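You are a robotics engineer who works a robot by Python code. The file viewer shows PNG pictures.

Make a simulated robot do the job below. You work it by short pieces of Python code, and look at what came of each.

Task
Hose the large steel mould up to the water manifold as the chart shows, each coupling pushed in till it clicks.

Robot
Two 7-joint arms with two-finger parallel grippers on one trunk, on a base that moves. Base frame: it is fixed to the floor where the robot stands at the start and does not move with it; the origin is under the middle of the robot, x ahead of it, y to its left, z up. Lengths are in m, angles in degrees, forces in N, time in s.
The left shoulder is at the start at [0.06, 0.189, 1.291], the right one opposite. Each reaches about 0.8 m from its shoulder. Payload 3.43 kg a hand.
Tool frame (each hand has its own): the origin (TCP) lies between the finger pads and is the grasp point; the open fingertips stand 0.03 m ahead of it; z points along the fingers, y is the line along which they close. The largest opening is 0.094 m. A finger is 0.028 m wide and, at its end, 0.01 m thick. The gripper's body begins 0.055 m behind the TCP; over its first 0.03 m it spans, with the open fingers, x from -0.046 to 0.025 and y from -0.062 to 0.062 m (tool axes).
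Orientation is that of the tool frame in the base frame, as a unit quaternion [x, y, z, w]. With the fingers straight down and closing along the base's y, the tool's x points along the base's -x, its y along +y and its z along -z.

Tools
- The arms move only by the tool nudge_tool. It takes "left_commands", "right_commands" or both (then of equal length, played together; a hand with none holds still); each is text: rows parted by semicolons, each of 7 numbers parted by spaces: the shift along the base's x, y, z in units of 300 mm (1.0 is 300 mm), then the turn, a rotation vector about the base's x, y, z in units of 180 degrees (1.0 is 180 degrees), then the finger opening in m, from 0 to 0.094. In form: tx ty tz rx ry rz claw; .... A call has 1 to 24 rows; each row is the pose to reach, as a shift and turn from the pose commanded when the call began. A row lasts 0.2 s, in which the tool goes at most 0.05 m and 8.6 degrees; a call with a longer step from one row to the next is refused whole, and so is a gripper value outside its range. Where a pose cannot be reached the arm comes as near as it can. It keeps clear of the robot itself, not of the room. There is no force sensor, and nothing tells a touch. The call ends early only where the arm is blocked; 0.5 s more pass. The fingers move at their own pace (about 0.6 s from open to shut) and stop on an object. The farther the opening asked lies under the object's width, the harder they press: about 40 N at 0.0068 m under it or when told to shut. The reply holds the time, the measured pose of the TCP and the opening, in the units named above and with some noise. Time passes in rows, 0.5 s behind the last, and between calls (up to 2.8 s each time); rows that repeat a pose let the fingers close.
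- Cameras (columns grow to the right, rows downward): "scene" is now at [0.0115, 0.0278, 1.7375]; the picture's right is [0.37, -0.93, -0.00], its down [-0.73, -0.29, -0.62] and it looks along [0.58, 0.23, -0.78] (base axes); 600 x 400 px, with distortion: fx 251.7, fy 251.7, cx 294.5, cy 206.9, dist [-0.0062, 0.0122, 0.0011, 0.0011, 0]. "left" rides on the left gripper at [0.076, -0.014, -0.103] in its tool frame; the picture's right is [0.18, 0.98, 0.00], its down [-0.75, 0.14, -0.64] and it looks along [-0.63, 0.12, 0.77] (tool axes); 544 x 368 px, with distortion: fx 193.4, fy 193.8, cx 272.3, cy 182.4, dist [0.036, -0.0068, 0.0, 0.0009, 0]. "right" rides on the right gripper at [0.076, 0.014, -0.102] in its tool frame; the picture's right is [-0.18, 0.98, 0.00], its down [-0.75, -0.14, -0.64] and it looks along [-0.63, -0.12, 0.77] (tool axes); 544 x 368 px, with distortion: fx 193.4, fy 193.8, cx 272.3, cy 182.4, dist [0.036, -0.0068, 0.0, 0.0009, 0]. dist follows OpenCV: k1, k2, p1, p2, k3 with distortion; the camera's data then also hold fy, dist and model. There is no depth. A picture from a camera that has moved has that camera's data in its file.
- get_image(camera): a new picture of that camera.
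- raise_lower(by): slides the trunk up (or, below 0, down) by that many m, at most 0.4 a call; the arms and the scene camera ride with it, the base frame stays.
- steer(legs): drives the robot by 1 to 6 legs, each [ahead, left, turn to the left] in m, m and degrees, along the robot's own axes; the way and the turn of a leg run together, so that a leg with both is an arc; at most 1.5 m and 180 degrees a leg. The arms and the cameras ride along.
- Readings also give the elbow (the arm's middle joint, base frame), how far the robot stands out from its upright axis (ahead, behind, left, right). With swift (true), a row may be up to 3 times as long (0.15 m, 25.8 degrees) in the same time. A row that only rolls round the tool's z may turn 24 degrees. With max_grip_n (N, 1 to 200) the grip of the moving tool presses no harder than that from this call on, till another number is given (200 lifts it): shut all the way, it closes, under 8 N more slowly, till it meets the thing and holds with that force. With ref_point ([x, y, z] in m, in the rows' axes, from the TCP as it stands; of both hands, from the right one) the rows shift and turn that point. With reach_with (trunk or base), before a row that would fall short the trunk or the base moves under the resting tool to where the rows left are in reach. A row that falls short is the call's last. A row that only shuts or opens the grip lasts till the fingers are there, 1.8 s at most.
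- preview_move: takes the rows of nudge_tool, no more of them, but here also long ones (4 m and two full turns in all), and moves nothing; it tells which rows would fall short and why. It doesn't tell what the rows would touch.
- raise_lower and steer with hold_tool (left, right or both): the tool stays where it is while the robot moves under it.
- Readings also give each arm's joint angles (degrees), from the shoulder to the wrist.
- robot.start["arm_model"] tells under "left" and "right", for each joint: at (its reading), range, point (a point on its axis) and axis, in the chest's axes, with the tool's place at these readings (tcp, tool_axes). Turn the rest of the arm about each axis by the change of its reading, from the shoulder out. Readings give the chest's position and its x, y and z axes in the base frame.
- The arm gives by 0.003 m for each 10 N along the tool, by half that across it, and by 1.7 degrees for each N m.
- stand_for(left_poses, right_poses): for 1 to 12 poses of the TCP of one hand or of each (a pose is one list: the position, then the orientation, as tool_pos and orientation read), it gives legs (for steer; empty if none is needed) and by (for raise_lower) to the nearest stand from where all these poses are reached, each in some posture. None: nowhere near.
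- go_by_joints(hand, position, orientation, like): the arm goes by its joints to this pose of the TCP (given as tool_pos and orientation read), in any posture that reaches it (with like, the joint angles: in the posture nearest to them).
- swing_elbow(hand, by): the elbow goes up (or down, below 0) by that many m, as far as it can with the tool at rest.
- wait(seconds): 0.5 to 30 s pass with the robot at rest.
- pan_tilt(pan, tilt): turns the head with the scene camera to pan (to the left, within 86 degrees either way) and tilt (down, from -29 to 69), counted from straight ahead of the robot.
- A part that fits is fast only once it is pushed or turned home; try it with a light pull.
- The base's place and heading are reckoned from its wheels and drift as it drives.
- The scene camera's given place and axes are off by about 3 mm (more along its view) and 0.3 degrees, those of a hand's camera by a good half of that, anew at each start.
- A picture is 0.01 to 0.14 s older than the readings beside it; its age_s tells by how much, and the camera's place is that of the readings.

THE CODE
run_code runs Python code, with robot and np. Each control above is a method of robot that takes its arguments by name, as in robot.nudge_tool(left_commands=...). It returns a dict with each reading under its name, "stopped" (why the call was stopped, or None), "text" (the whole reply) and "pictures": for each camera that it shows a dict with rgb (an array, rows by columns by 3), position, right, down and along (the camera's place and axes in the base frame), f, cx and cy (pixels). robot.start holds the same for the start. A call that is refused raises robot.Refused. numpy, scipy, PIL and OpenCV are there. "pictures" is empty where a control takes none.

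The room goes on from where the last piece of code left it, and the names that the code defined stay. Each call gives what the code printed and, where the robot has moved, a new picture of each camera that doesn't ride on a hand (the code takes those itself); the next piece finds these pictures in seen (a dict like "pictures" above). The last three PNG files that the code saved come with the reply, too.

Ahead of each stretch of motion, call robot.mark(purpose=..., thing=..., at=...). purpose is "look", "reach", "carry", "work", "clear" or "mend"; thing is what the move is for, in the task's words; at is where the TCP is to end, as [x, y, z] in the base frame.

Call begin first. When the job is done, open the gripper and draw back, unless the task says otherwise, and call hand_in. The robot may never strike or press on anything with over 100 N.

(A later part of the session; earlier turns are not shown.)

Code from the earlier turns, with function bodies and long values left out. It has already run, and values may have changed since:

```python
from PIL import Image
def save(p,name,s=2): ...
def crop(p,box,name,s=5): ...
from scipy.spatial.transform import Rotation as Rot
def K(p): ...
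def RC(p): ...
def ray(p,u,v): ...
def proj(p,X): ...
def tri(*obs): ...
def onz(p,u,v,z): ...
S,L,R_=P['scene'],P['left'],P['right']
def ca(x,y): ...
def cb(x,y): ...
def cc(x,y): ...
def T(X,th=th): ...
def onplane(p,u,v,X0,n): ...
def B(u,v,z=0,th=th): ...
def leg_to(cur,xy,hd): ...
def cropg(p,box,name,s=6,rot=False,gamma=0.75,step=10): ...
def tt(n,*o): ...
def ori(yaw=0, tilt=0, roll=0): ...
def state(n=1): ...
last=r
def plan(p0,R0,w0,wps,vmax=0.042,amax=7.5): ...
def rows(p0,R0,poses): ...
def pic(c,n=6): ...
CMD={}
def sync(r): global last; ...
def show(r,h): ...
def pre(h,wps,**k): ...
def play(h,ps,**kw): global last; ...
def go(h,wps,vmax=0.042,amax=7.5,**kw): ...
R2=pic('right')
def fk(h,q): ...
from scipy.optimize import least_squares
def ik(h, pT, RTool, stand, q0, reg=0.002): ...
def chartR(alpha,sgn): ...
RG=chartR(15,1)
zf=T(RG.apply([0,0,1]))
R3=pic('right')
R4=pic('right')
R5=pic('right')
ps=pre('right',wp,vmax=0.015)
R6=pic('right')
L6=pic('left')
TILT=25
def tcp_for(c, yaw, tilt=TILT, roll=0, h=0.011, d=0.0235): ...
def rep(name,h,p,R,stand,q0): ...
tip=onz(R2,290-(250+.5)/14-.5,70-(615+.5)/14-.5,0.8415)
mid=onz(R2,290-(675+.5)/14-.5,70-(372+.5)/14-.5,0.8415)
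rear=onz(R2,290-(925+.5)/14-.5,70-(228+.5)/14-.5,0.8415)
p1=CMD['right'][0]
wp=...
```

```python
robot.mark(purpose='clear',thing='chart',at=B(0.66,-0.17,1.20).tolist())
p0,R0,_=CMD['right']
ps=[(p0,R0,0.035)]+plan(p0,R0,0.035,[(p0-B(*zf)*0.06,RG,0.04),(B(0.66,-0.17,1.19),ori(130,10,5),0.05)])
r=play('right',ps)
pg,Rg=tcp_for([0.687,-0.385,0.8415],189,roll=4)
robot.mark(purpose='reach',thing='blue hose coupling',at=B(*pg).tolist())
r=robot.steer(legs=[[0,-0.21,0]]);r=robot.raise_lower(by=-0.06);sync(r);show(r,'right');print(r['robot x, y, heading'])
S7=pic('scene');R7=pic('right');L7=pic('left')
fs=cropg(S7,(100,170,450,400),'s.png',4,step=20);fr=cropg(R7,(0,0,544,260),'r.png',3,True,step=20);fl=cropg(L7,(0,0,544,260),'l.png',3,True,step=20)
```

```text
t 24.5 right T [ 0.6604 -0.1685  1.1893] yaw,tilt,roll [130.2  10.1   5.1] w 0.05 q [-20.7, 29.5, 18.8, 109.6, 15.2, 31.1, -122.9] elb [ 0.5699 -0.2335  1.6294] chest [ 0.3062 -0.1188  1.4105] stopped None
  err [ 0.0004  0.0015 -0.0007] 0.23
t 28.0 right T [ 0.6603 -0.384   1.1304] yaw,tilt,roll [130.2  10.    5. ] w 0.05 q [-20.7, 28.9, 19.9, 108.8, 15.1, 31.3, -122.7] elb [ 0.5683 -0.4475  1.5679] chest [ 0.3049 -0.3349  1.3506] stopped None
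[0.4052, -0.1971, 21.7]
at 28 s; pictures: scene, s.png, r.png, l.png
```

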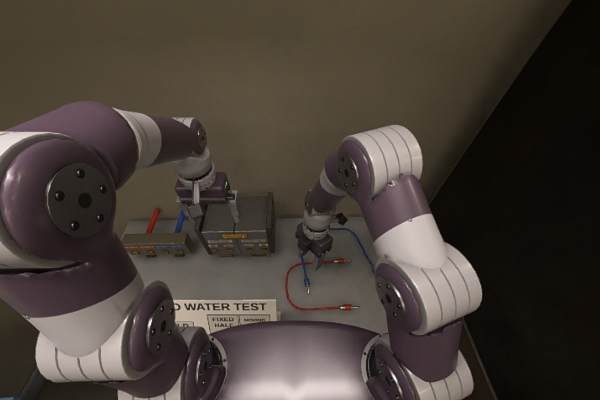

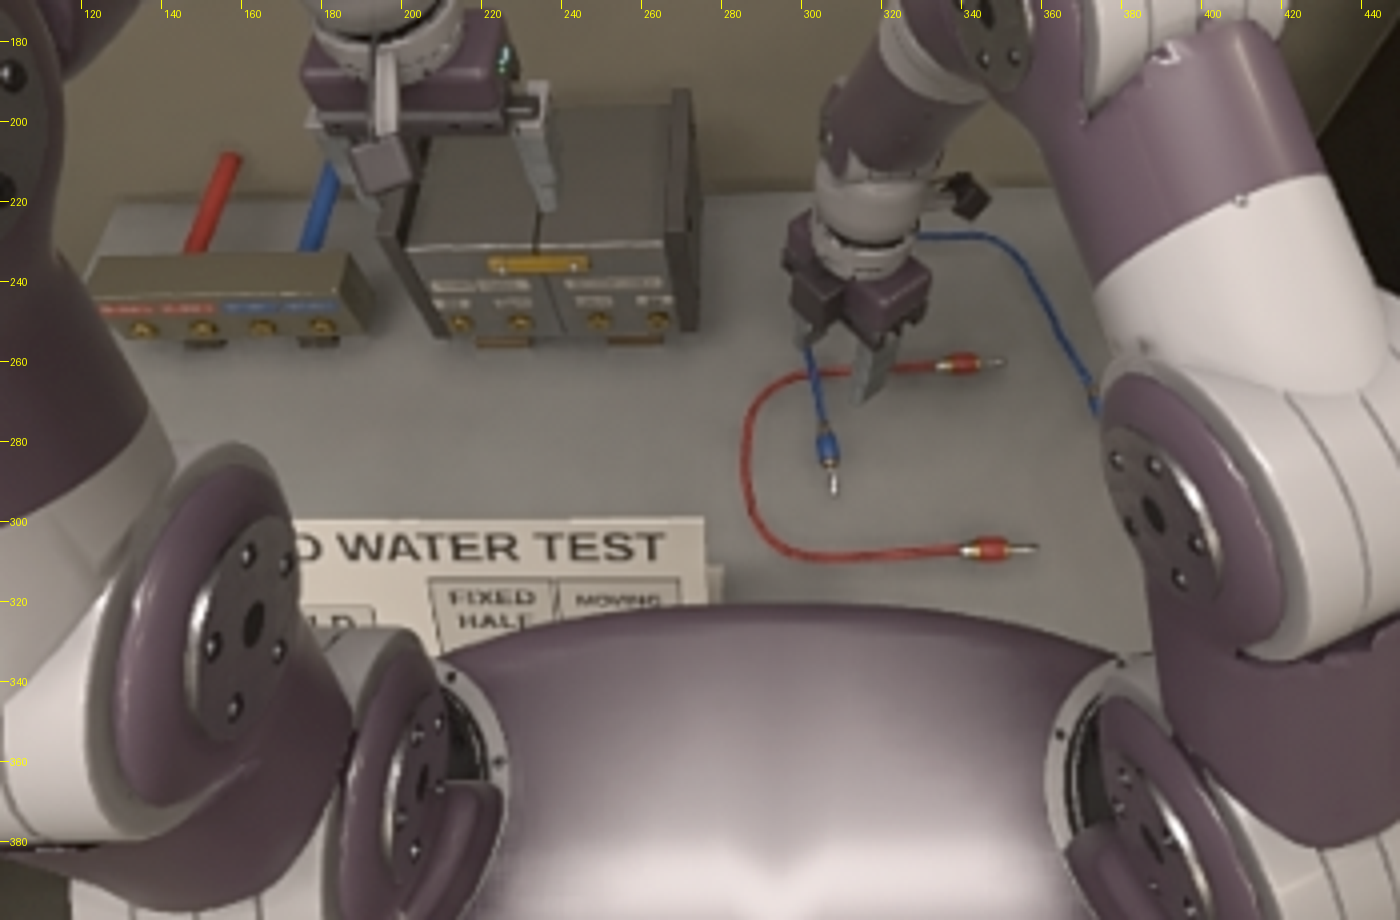

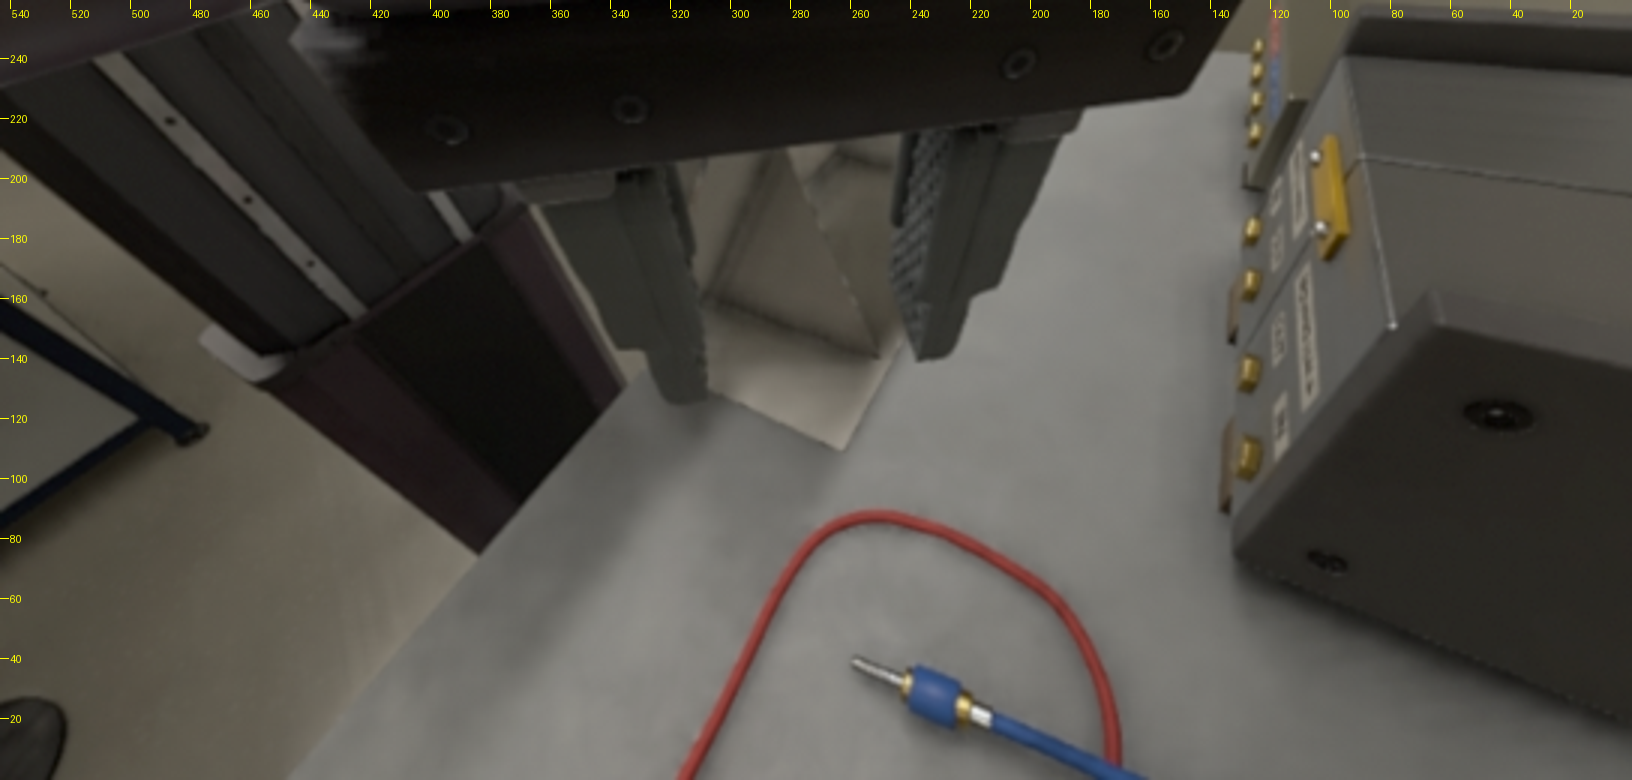

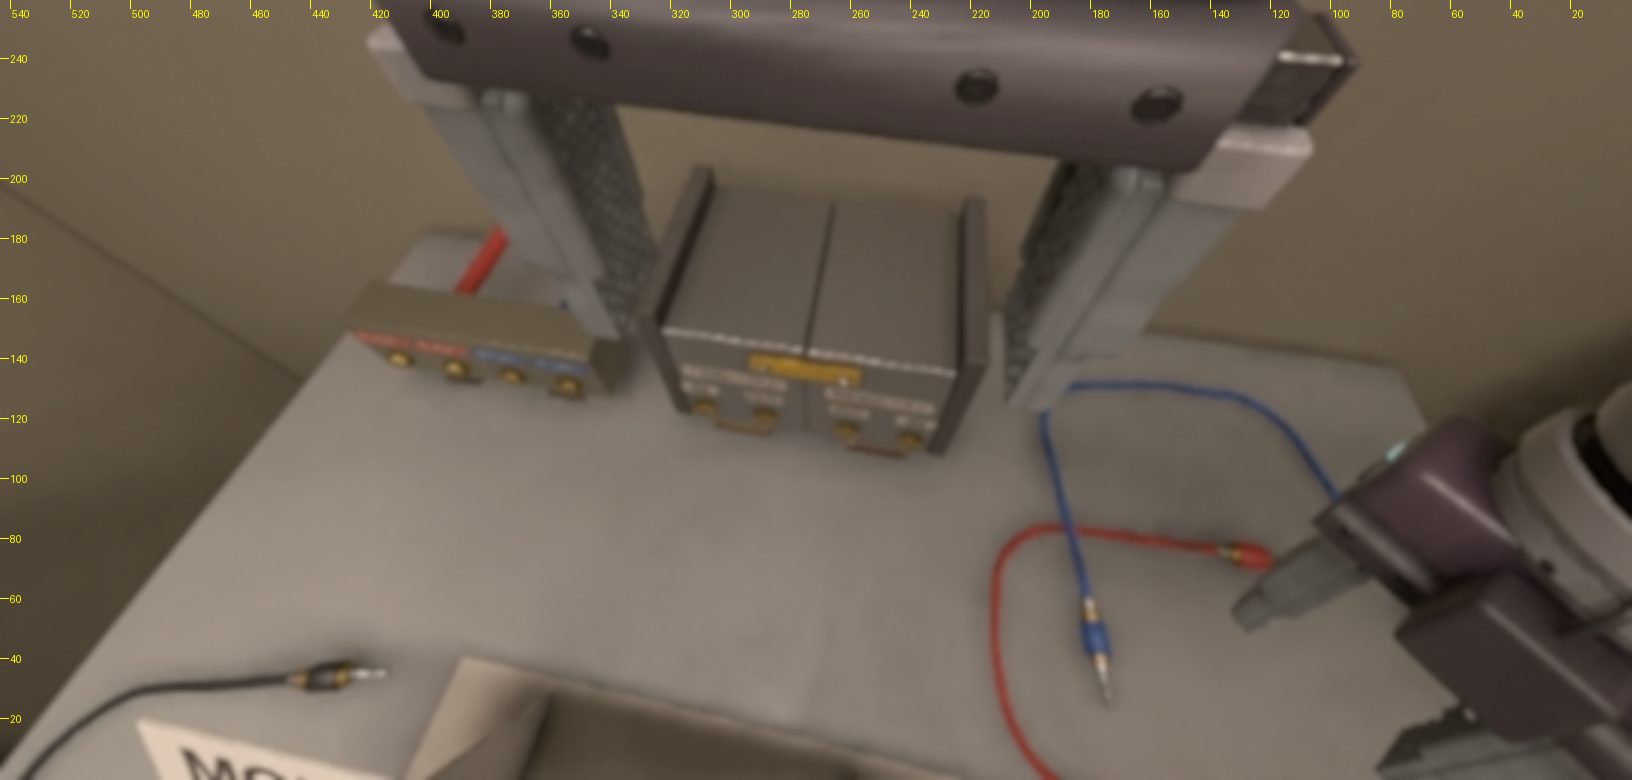

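```python
tip=T(onz(*fr(852,660),0.8415));mid=T(onz(*fr(934,696),0.8415));rear=T(onz(*fr(991,718),0.8415))
yw=np.degrees(np.arctan2(*(tip-rear)[1::-1]))%360;print(tip,mid,rear,yw)
f7=fr
pg,Rg=tcp_for(mid,yw,roll=4)
wp=[(B(*(pg+[0,0,0.13])),ori(175,18,4),0.05),(B(*(pg+[0,0,0.055])),Rg,0.05)]
ps=pre('right',wp)
r=play('right',ps)
R8=pic('right');L8=pic('left')
fr=cropg(R8,(170,40,370,220),'r.png',6,True);fa=cropg(R7,(200,0,280,60),'a.png',12,True)
```

```text
[ 0.6506 -0.394   0.8415] [ 0.6937 -0.3874  0.8415] [ 0.7207 -0.3821  0.8415] 189.65036254982076
10 every row is in reach
t 30.5 right T [ 0.7011 -0.384   0.9179] yaw,tilt,roll [-170.1   25.2    4. ] w 0.05 q [-22.0, 78.8, 14.5, 63.1, 1.8, 48.9, -168.8] elb [ 0.6567 -0.4095  1.3363] chest [ 0.3073 -0.3344  1.3517] stopped None
  err [-0.0031 -0.     -0.002 ] 0.33
at 30 s; pictures: scene, r.png, a.png
```

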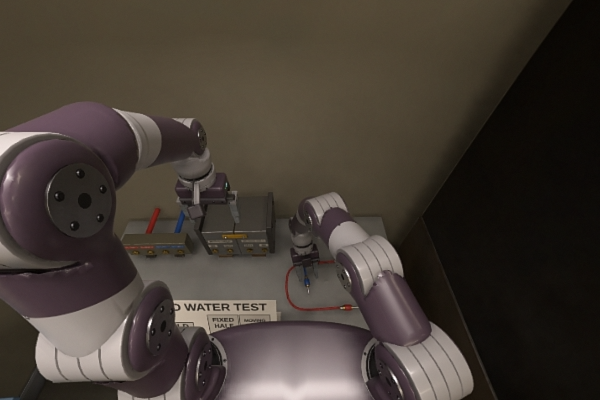

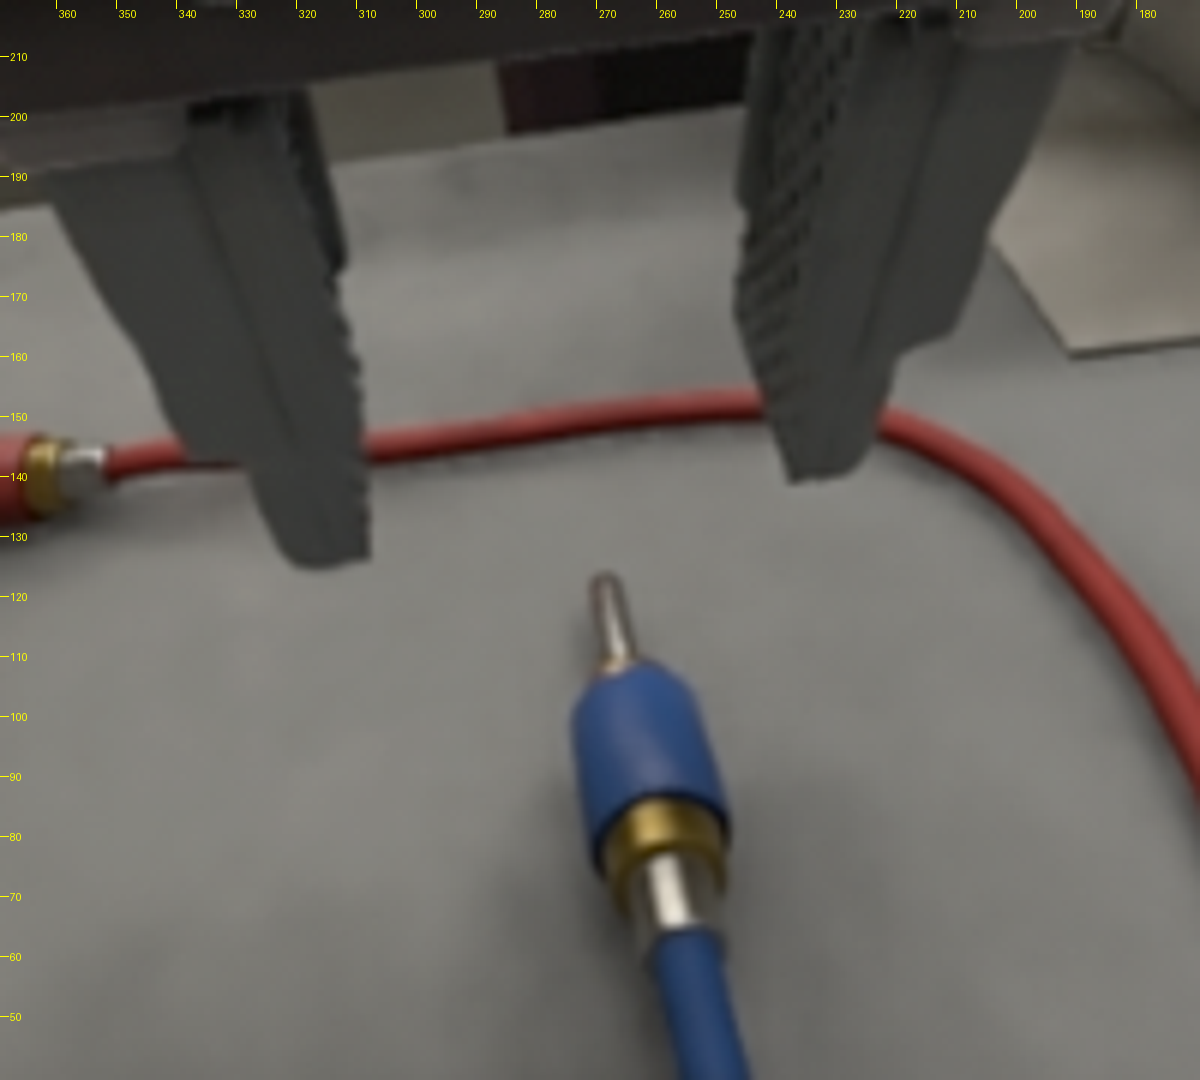

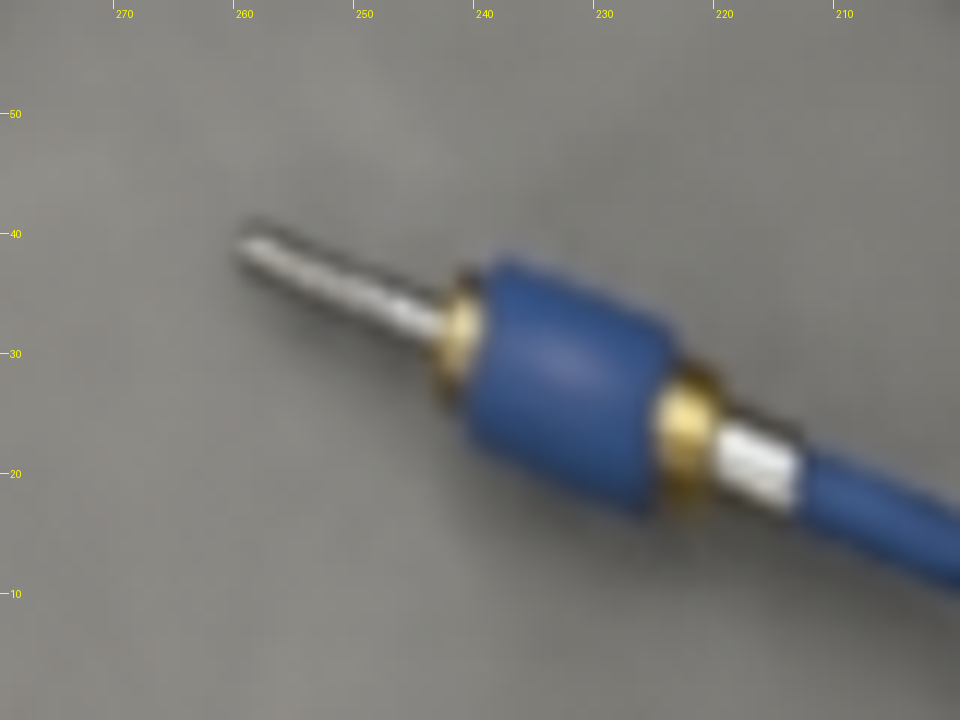

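```python
tipB=tt('tip',fa(238,238),fr(604,578));midB=tt('mid',fa(565,383),fr(650,772));rearB=tt('rear',fa(803,478),fr(683,955))
for nm,q in dict(tip=(238,238),pinbase=(440,325),slf=(480,345),slr=(655,420),brr=(715,445),fer=(803,478)).items():
    o,d=ray(*fa(*q));a=(tipB-rearB)/np.linalg.norm(tipB-rearB)
    s=np.linalg.lstsq(np.c_[a,-d],o-midB,rcond=None)[0];print(nm,s[0].round(4))
CM=[(0.016,0.044,0.003),(0.012,0.016,0.009),(-0.012,0.012,0.0115),(-0.018,-0.012,0.009),(-0.029,-0.018,0.0062)]
def overlay(p,box,name,s,items=(),pts=(),rot=True):
    from PIL import ImageDraw
    inv=cropg(p,box,name,s,rot);im=Image.open(name);d=ImageDraw.Draw(im)
    def f(uv):
        X=(uv[0]-box[0]+.5)*s-.5;Y=(uv[1]-box[1]+.5)*s-.5
        return (im.width-1-X,im.height-1-Y) if rot else (X,Y)
    for c,a,model in items:
        a=np.array(a)/np.linalg.norm(a);e1=np.cross(a,[0,0,1]);e1/=np.linalg.norm(e1);e2=np.cross(a,e1);an=np.linspace(0,2*np.pi,37)
        for s0,s1,rr in model:
            for ss in(s0,s1):
                uv=proj(p,c+a*ss+rr*(np.outer(np.cos(an),e1)+np.outer(np.sin(an),e2)));d.line([f(x) for x in uv],fill=(0,255,0),width=1)
    for X in pts:
        x,y=f(proj(p,X));d.line([(x-8,y),(x+8,y)],fill=(255,0,255));d.line([(x,y-8),(x,y+8)],fill=(255,0,255))
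    im.save(name);return inv
overlay(R8,(230,45,300,135),'r.png',11,[(midB,tipB-rearB,CM)]);overlay(R7,(200,0,280,60),'a.png',12,[(midB,tipB-rearB,CM)])
print(T(tipB-rearB))
# table height from the chart plate's corner
tt('plate corner',f7(843,449),fr(1072,355))
```

```text
tip [ 0.6479 -0.3921  0.8274] [0.0007 0.0007]
mid [ 0.6925 -0.3857  0.8302] [0.0003 0.0003]
rear [ 0.7219 -0.3818  0.8345] [0.001 0.001]
tip 0.0457
pinbase 0.0169
slf 0.0114
slr -0.0115
brr -0.019
fer -0.0296
[-0.0741 -0.0104 -0.0071]
plate corner [ 0.5857 -0.2836  0.8212] [0.0007 0.0007]
at 30 s; pictures: r.png, a.png
```

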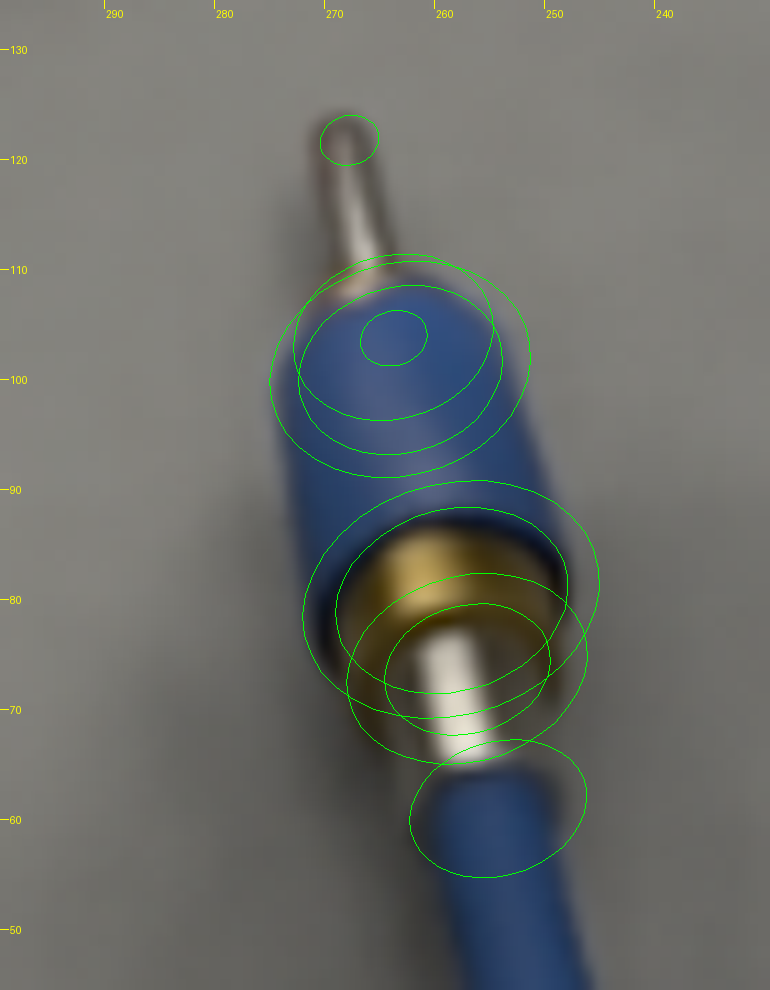

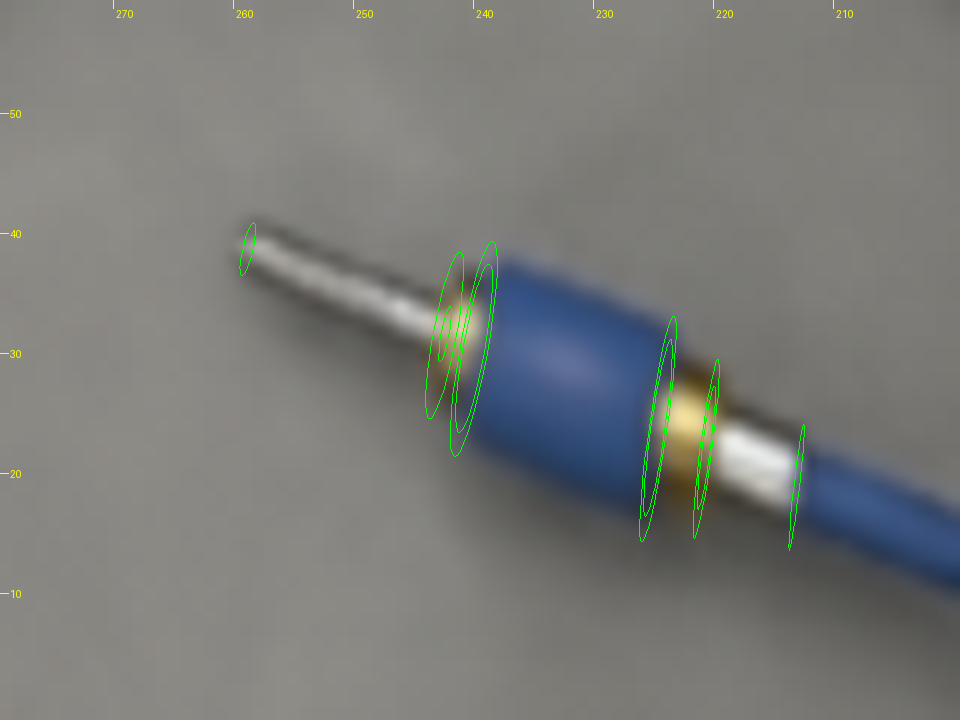

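```python
CAMT={'right':(np.array([0.076,0.014,-0.102]),None),'left':(np.array([0.076,-0.014,-0.103]),None)}
def toolpose(r,h): return np.array(r[h+'_tool_pos']),Rot.from_quat(r[h+'_orientation'])
tp,tR=toolpose(last,'right')
print(tR.inv().apply(R8['position']-tp),tR.inv().as_matrix()@RC(R8))
tp0,tR0=toolpose(robot.start,'right');print(tR0.inv().apply(R_['position']-tp0),tR0.inv().as_matrix()@RC(R_))
def intool(p,u,v,tp,tR,y):
    X=onplane(p,u,v,tp+tR.apply([0,y,0]),tR.apply([0,1,0]));return tR.inv().apply(X-tp)
print(intool(*fr(370,557),tp,tR,0.025),intool(*fr(790,483),tp,tR,-0.025),intool(*fr(735,312),tp,tR,-0.025))
fb=cropg(R8,(205,110,345,215),'b.png',10,True,gamma=0.5)
fc=cropg(L8,(100,0,230,110),'c.png',9,True,gamma=0.6)
fa=cropg(L7,(0,20,170,130),'a.png',8,True,gamma=0.6)
```

```text
[ 0.076   0.0135 -0.1041] [[-0.1824 -0.7543 -0.6307]
 [ 0.9832 -0.1388 -0.1183]
 [ 0.0017 -0.6417  0.7669]]
[ 0.0783  0.0155 -0.1016] [[-0.1839 -0.7537 -0.631 ]
 [ 0.983  -0.1407 -0.1184]
 [ 0.0005 -0.642   0.7667]]
[0.025  0.025  0.0043] [ 0.013  -0.025   0.0294] [-0.0133 -0.025   0.0287]
at 30 s; pictures: b.png, c.png, a.png
```

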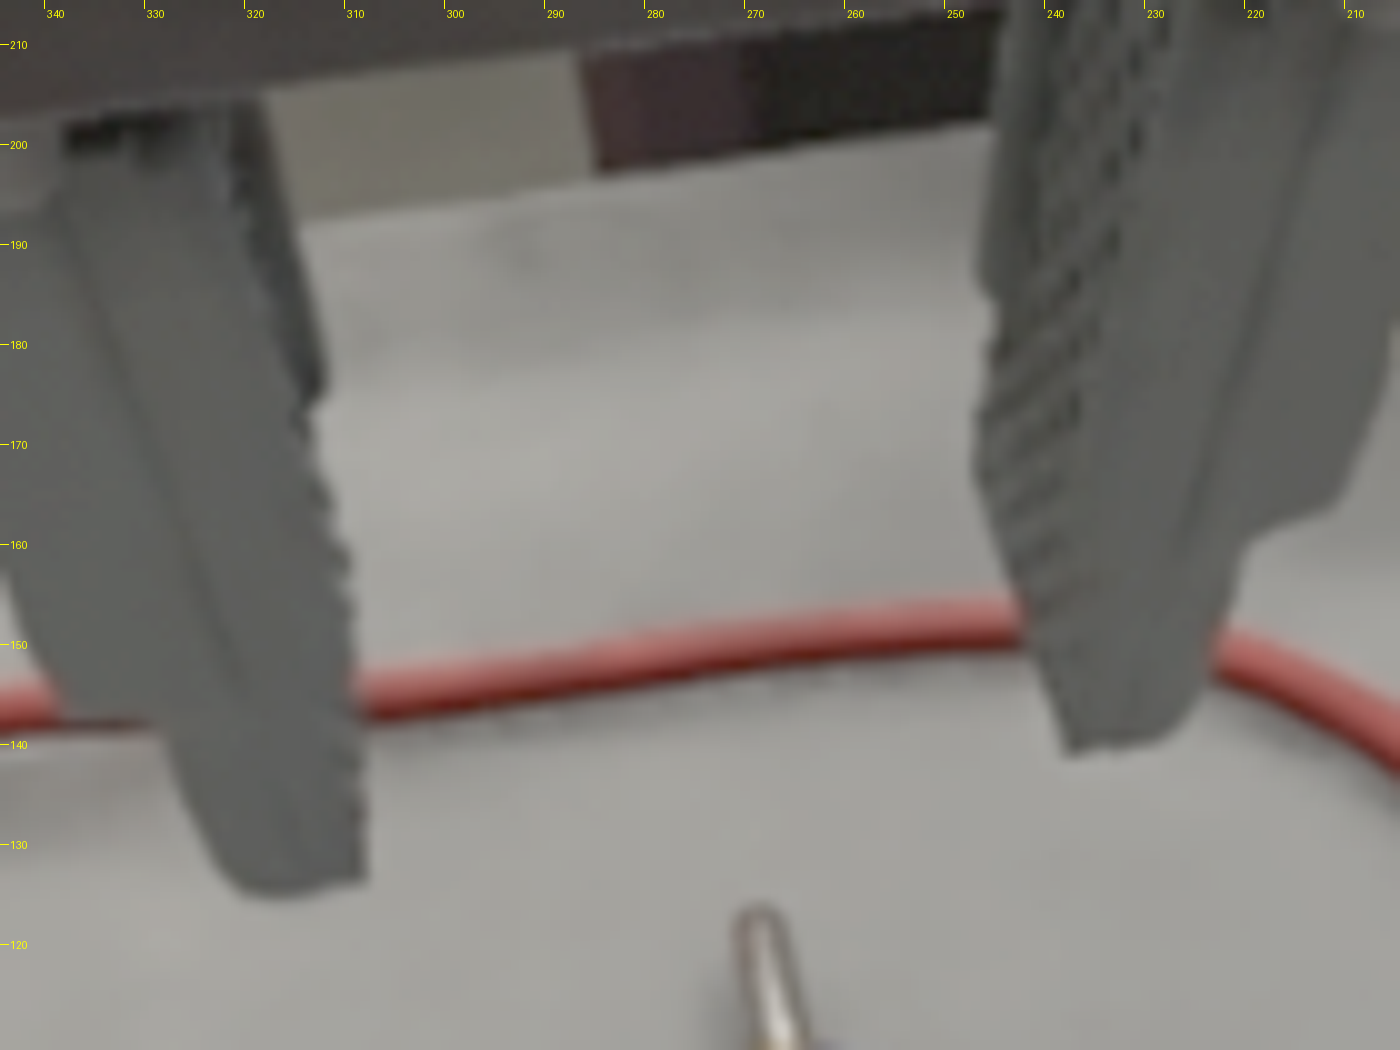

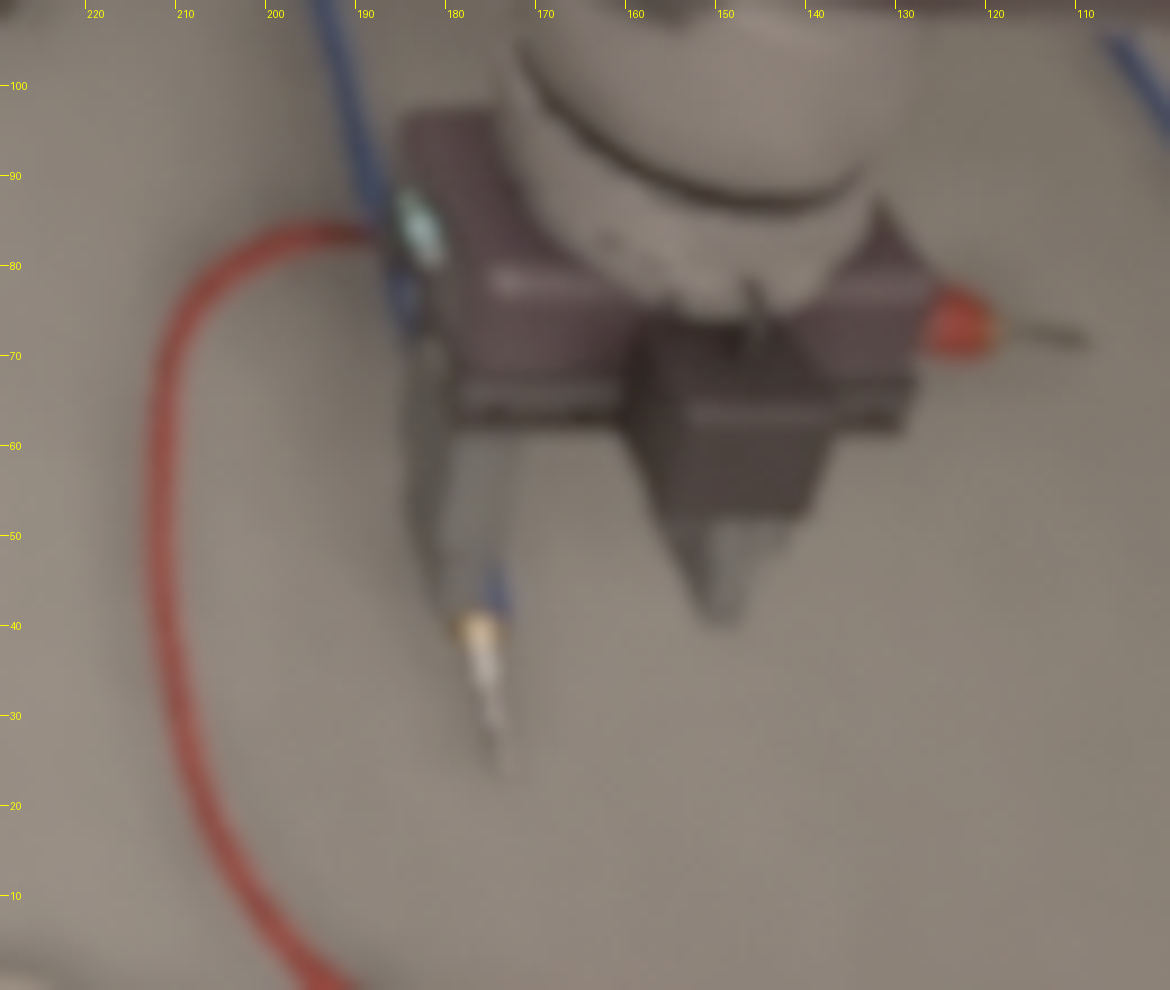

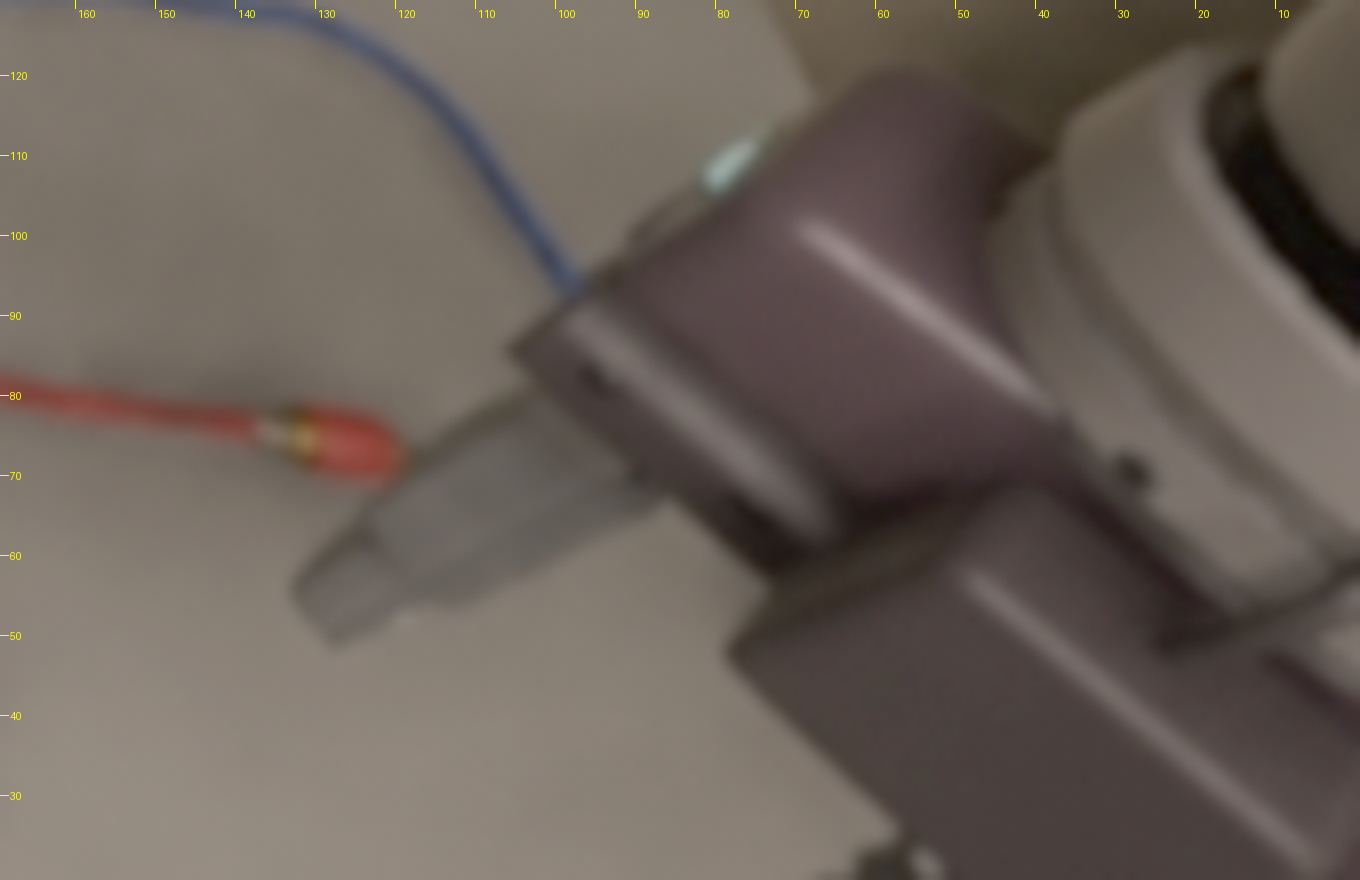

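```python
Rct=Rot.from_matrix([tR.inv().as_matrix()@RC(R8),tR0.inv().as_matrix()@RC(R_)]).mean()
fa=cropg(R2,(190,110,240,180),'a.png',14,True,gamma=0.5);fb=cropg(R2,(320,105,370,175),'b.png',14,True,gamma=0.5)
Image.fromarray(np.hstack([np.array(Image.open('b.png')),np.array(Image.open('a.png'))])).save('c.png')
def camT(pos,R=Rct,p=R8):
    M=R.as_matrix();q=dict(p);q['position']=np.array(pos);q['right'],q['down'],q['along']=M.T;return q
ct=camT([0.076,0.014,-0.102])
def fitP(obs):
    f=lambda P:np.concatenate([proj(ct,P+[0,y,0])-uv for y,uv in obs])
    s=least_squares(f,[0.014,0,0.03]);return s.x,s.fun
print(fitP([(0.025,(307.9,126.3)),(-0.025,(237.8,138.8))]))
```

```text
(array([0.0164, 0.0026, 0.0247]), array([ 0.0221,  0.1245, -0.0223, -0.1304]))
at 30 s; pictures: a.png, b.png, c.png
```

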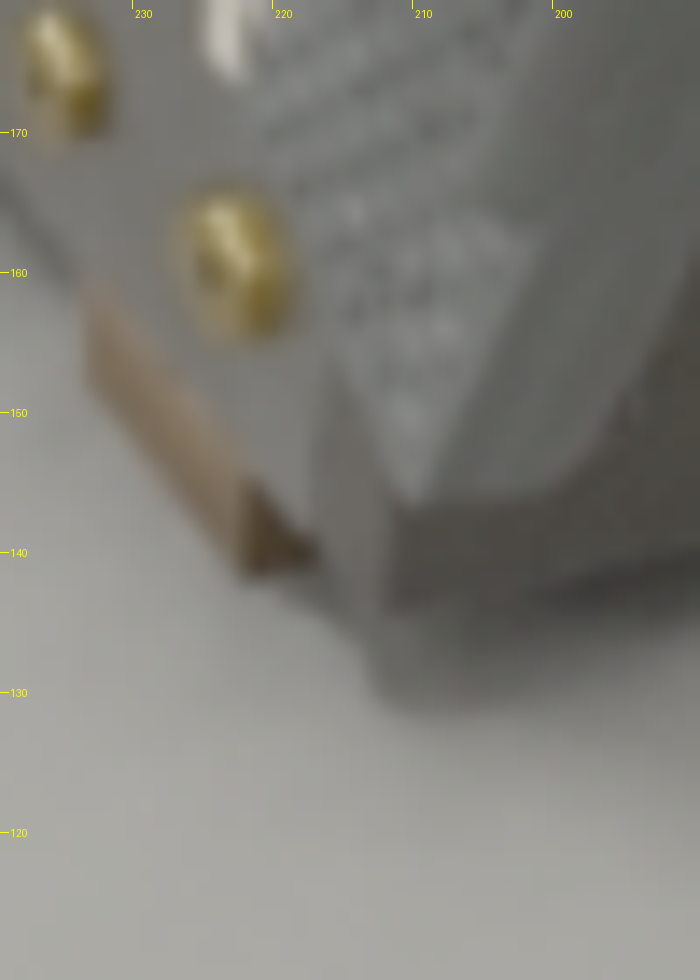

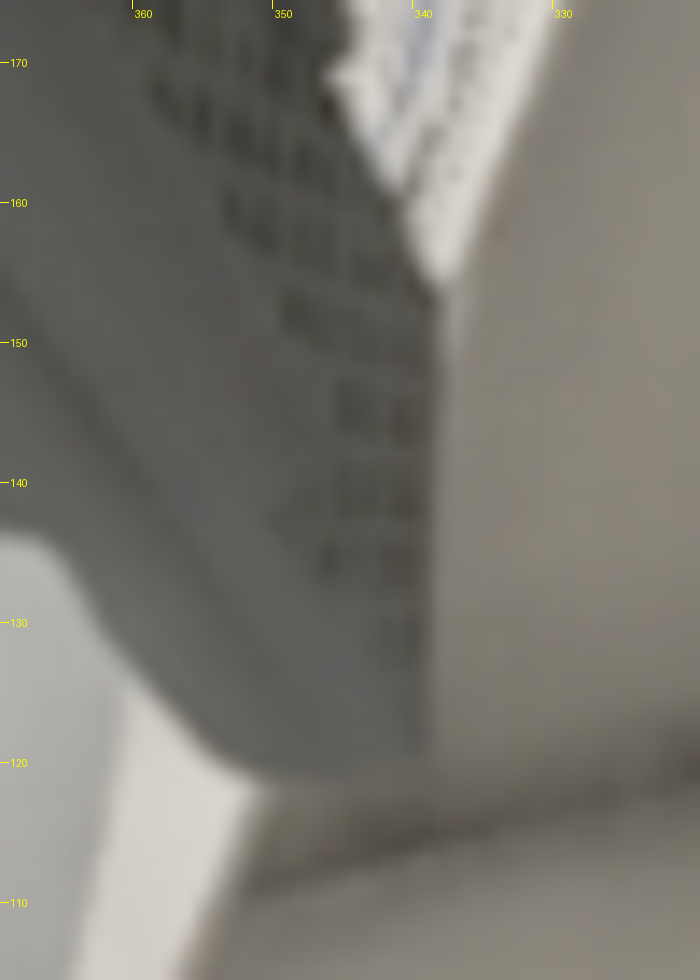

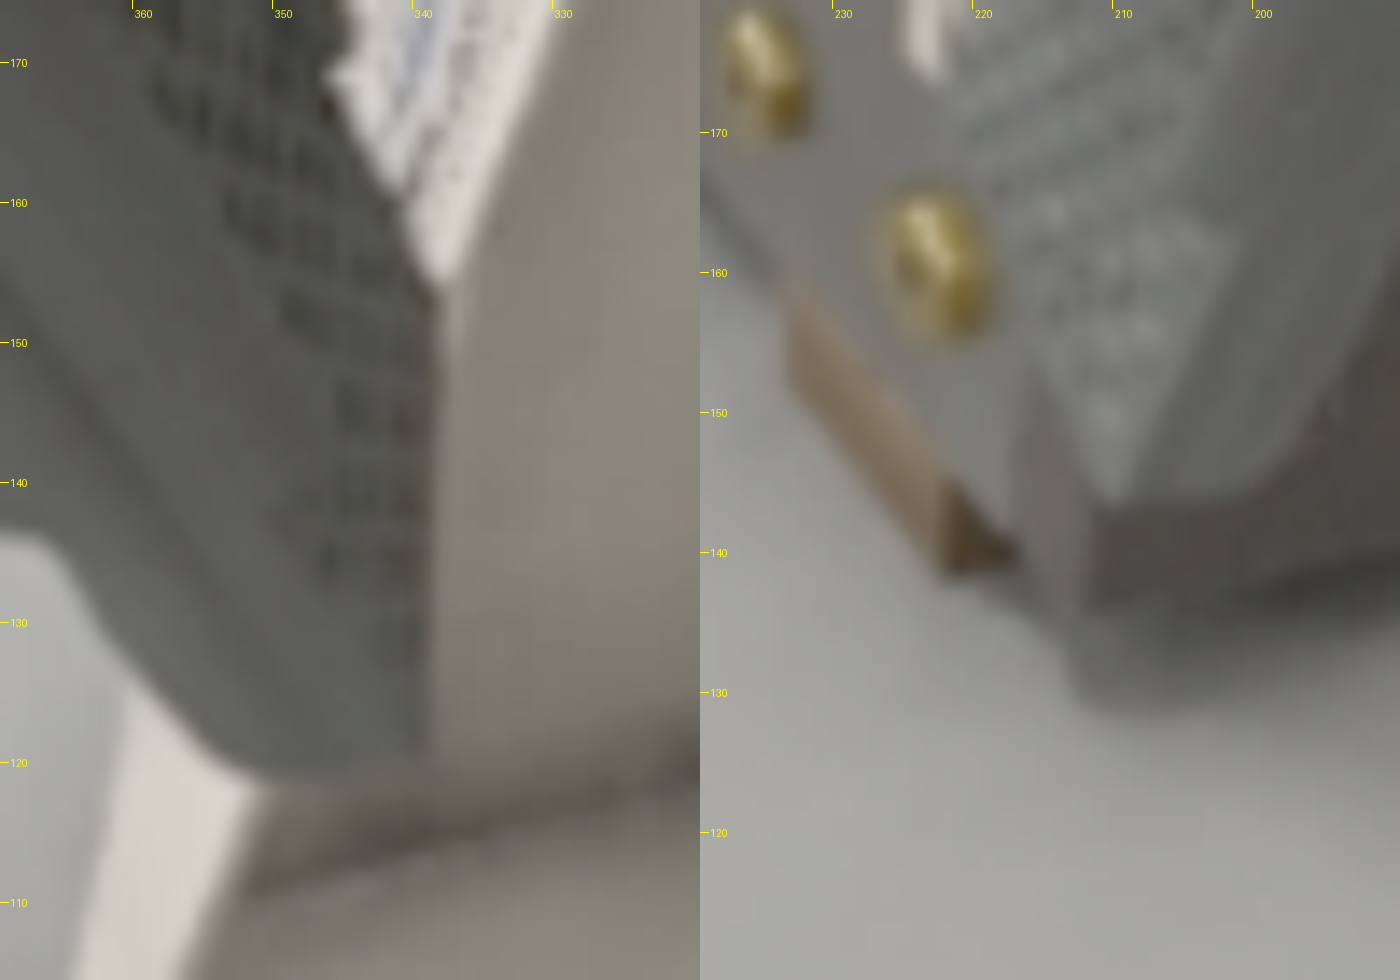

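```python
obs=[(0.025,(307.9,126.3)),(-0.025,(237.8,138.8)),(0.047,(338.8,119.9)),(-0.047,(210.2,143.1))]
f=lambda P:np.concatenate([proj(ct,P[:3]+[0,y+np.sign(y)*P[3],0])-uv for y,uv in obs])
s=least_squares(f,[0.014,0,0.03,0]);print(s.x,s.fun)
obs=[(0.047,(337.9,154.2)),(-0.025,(246.8,167.0))]
f2=lambda P:np.concatenate([proj(ct,P[:3]+[0,y+np.sign(y)*s.x[3],0])-uv for y,uv in obs])
s2=least_squares(f2,[-0.014,0,0.03]);print(s2.x,s2.fun)
```

```text
[0.0129 0.0018 0.0328 0.0016] [-0.0993 -0.1827 -0.1457 -0.4232  0.1771  0.6285  0.0653 -0.0595]
[-0.0143  0.0017  0.0319] [-0.0976 -0.6241  0.1017  0.6632]
at 30 s; pictures: none, as the robot has not moved
```

```python
CN=np.array([0.076,0.014,-0.102]);DC=np.array([0.0007,-0.0018,-0.002])
def tool_of(p):
    R=Rot.from_matrix(RC(p))*Rct.inv();return np.array(p.get('pos0',p['position']))-R.apply(CN),R
def fix(p):
    if 'pos0' not in p:p['pos0']=np.array(p['position'])
    _,R=tool_of(p);p['position']=p['pos0']+R.apply(DC);return p
for p in(R2,R3,R4,R5,R6,R7,R8):fix(p)
def rpic(n=8):return fix(pic('right',n))
def inv_(p,box,s):
    W=(box[2]-box[0])*s;H=(box[3]-box[1])*s
    return lambda X,Y:(p,(W-1-X+.5)/s-.5+box[0],(H-1-Y+.5)/s-.5+box[1])
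fa=inv_(R7,(200,0,280,60),12);fr=inv_(R8,(170,40,370,220),6);fo=inv_(R8,(230,45,300,135),11)
tipB=tt('tip',fa(243,243),fo(340,135));midB=tt('mid',fa(565,383),fo(420,490));rearB=tt('rear',fa(803,478),fo(490,820))
tt('plate corner',f7(843,449),fr(1072,355))
print(T(tool_of(R8)[0]),T(CMD['right'][0]))
CM=[(0.017,0.045,0.003),(0.0115,0.017,0.008),(-0.0115,0.0115,0.010),(-0.019,-0.0115,0.008),(-0.0295,-0.019,0.0055)]
overlay(R8,(230,45,300,135),'r.png',11,[(midB,tipB-rearB,CM)]);overlay(R7,(200,0,280,60),'a.png',12,[(midB,tipB-rearB,CM)])
a=T(tipB-rearB);print(a,np.degrees(np.arctan2(a[1],a[0])),np.degrees(np.arcsin(a[2]/np.linalg.norm(a))))
```

```text
tip [ 0.6504 -0.3908  0.8282] [0.0003 0.0003]
mid [ 0.6944 -0.3844  0.8311] [0.0004 0.0004]
rear [ 0.7237 -0.3801  0.8356] [0.0001 0.0001]
plate corner [ 0.5879 -0.2825  0.8232] [0.0001 0.0001]
[ 0.7019 -0.3832  0.9198] [ 0.7042 -0.384   0.9199]
[-0.0733 -0.0106 -0.0073] -171.75376359116365 -5.660885276652583
at 30 s; pictures: r.png, a.png
```

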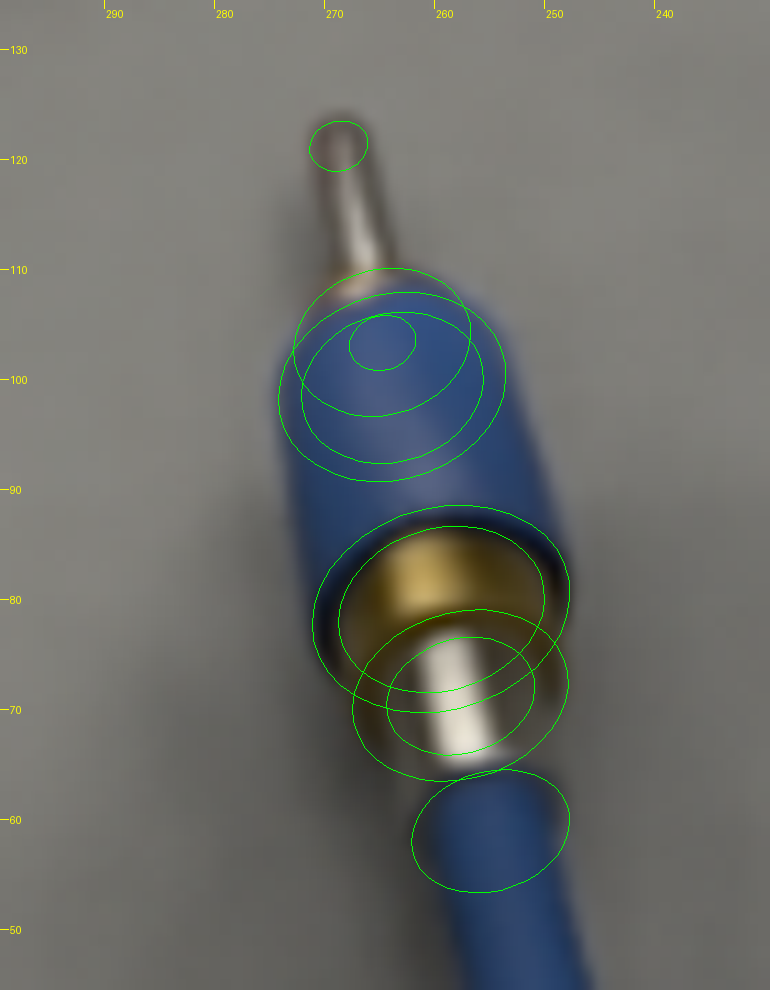

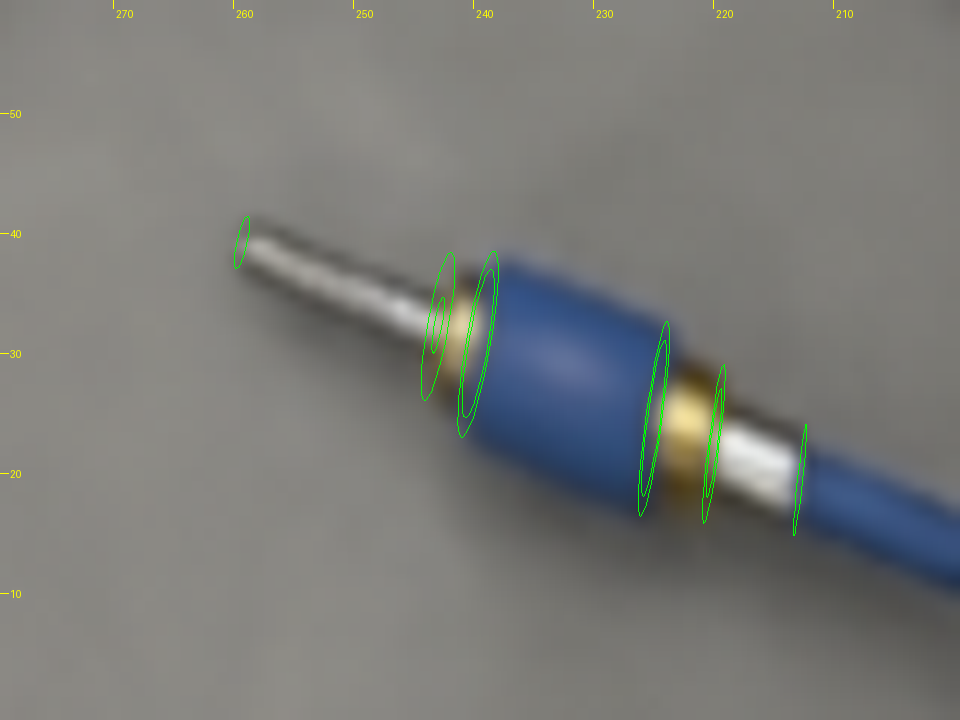

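```python
def rebase(p=None):
    p=p or rpic(1);a,b=tool_of(p);CMD['right']=(a,b,CMD['right'][2])
rebase(R8)
pg,Rg=tcp_for([0.6944,-0.3846,0.8315],188.3,tilt=20,roll=4,h=0.0105,d=0.024)
wp=[(B(*(pg+[0,0,0.02])),Rg,0.04),(B(*pg),Rg,0.038)]
ps=pre('right',wp,vmax=0.02)
r=play('right',ps,max_grip_n=200)
R9=rpic();print(T(tool_of(R9)[0]),pg)
overlay(R9,(220,80,320,200),'r.png',8,[(midB,tipB-rearB,CM)])
```

```text
5 every row is in reach
t 32.0 right T [ 0.7051 -0.3822  0.8538] yaw,tilt,roll [-171.9   20.2    4. ] w 0.038 q [-22.1, 88.9, 14.0, 54.9, 1.5, 42.6, -166.7] elb [ 0.649  -0.4104  1.2835] chest [ 0.3073 -0.3345  1.3517] stopped None
  err [ 0.0005 -0.0007 -0.0016] 0.24
[ 0.7038 -0.3815  0.8551] [ 0.7045 -0.3814  0.8554]
at 32 s; pictures: scene, r.png
```

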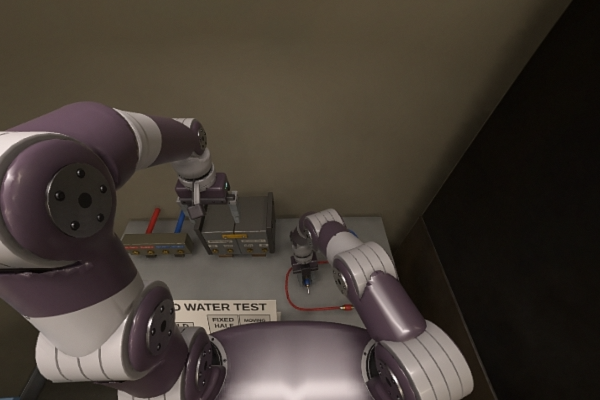

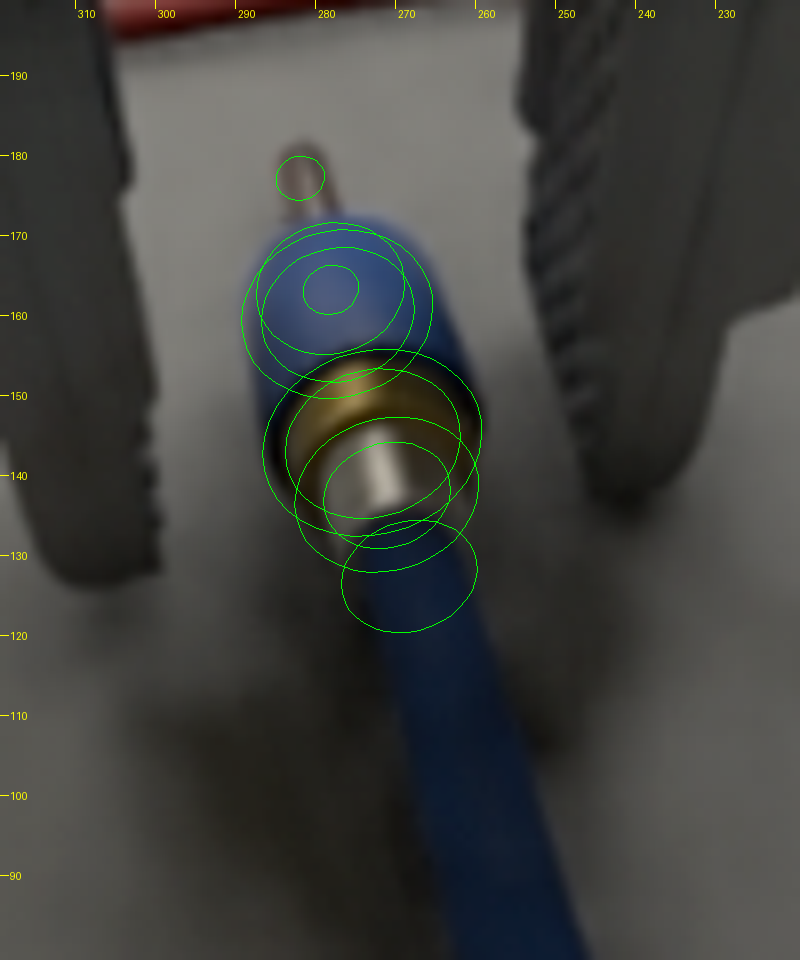

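```python
p0,R0,_=CMD['right']
r=play('right',[(p0,R0,0.0)])
R10=rpic();print(T(tool_of(R10)[0]))
overlay(R10,(235,100,315,200),'r.png',10,[(midB,tipB-rearB,CM)]);fo9=cropg(R9,(235,100,315,200),'a.png',10,True,gamma=0.55);fo10=cropg(R10,(235,100,315,200),'b.png',10,True,gamma=0.55)
```

```text
t 32.6 right T [ 0.705  -0.3827  0.854 ] yaw,tilt,roll [-171.9   20.2    4.2] w 0.0191 q [-22.1, 88.9, 14.0, 55.0, 1.4, 42.6, -166.7] elb [ 0.6476 -0.4096  1.2862] chest [ 0.3074 -0.3344  1.3517] stopped None
  err [ 0.0004 -0.0012 -0.0014] 0.36
[ 0.7037 -0.3819  0.8552]
at 33 s; pictures: scene, r.png, a.png, b.png
```

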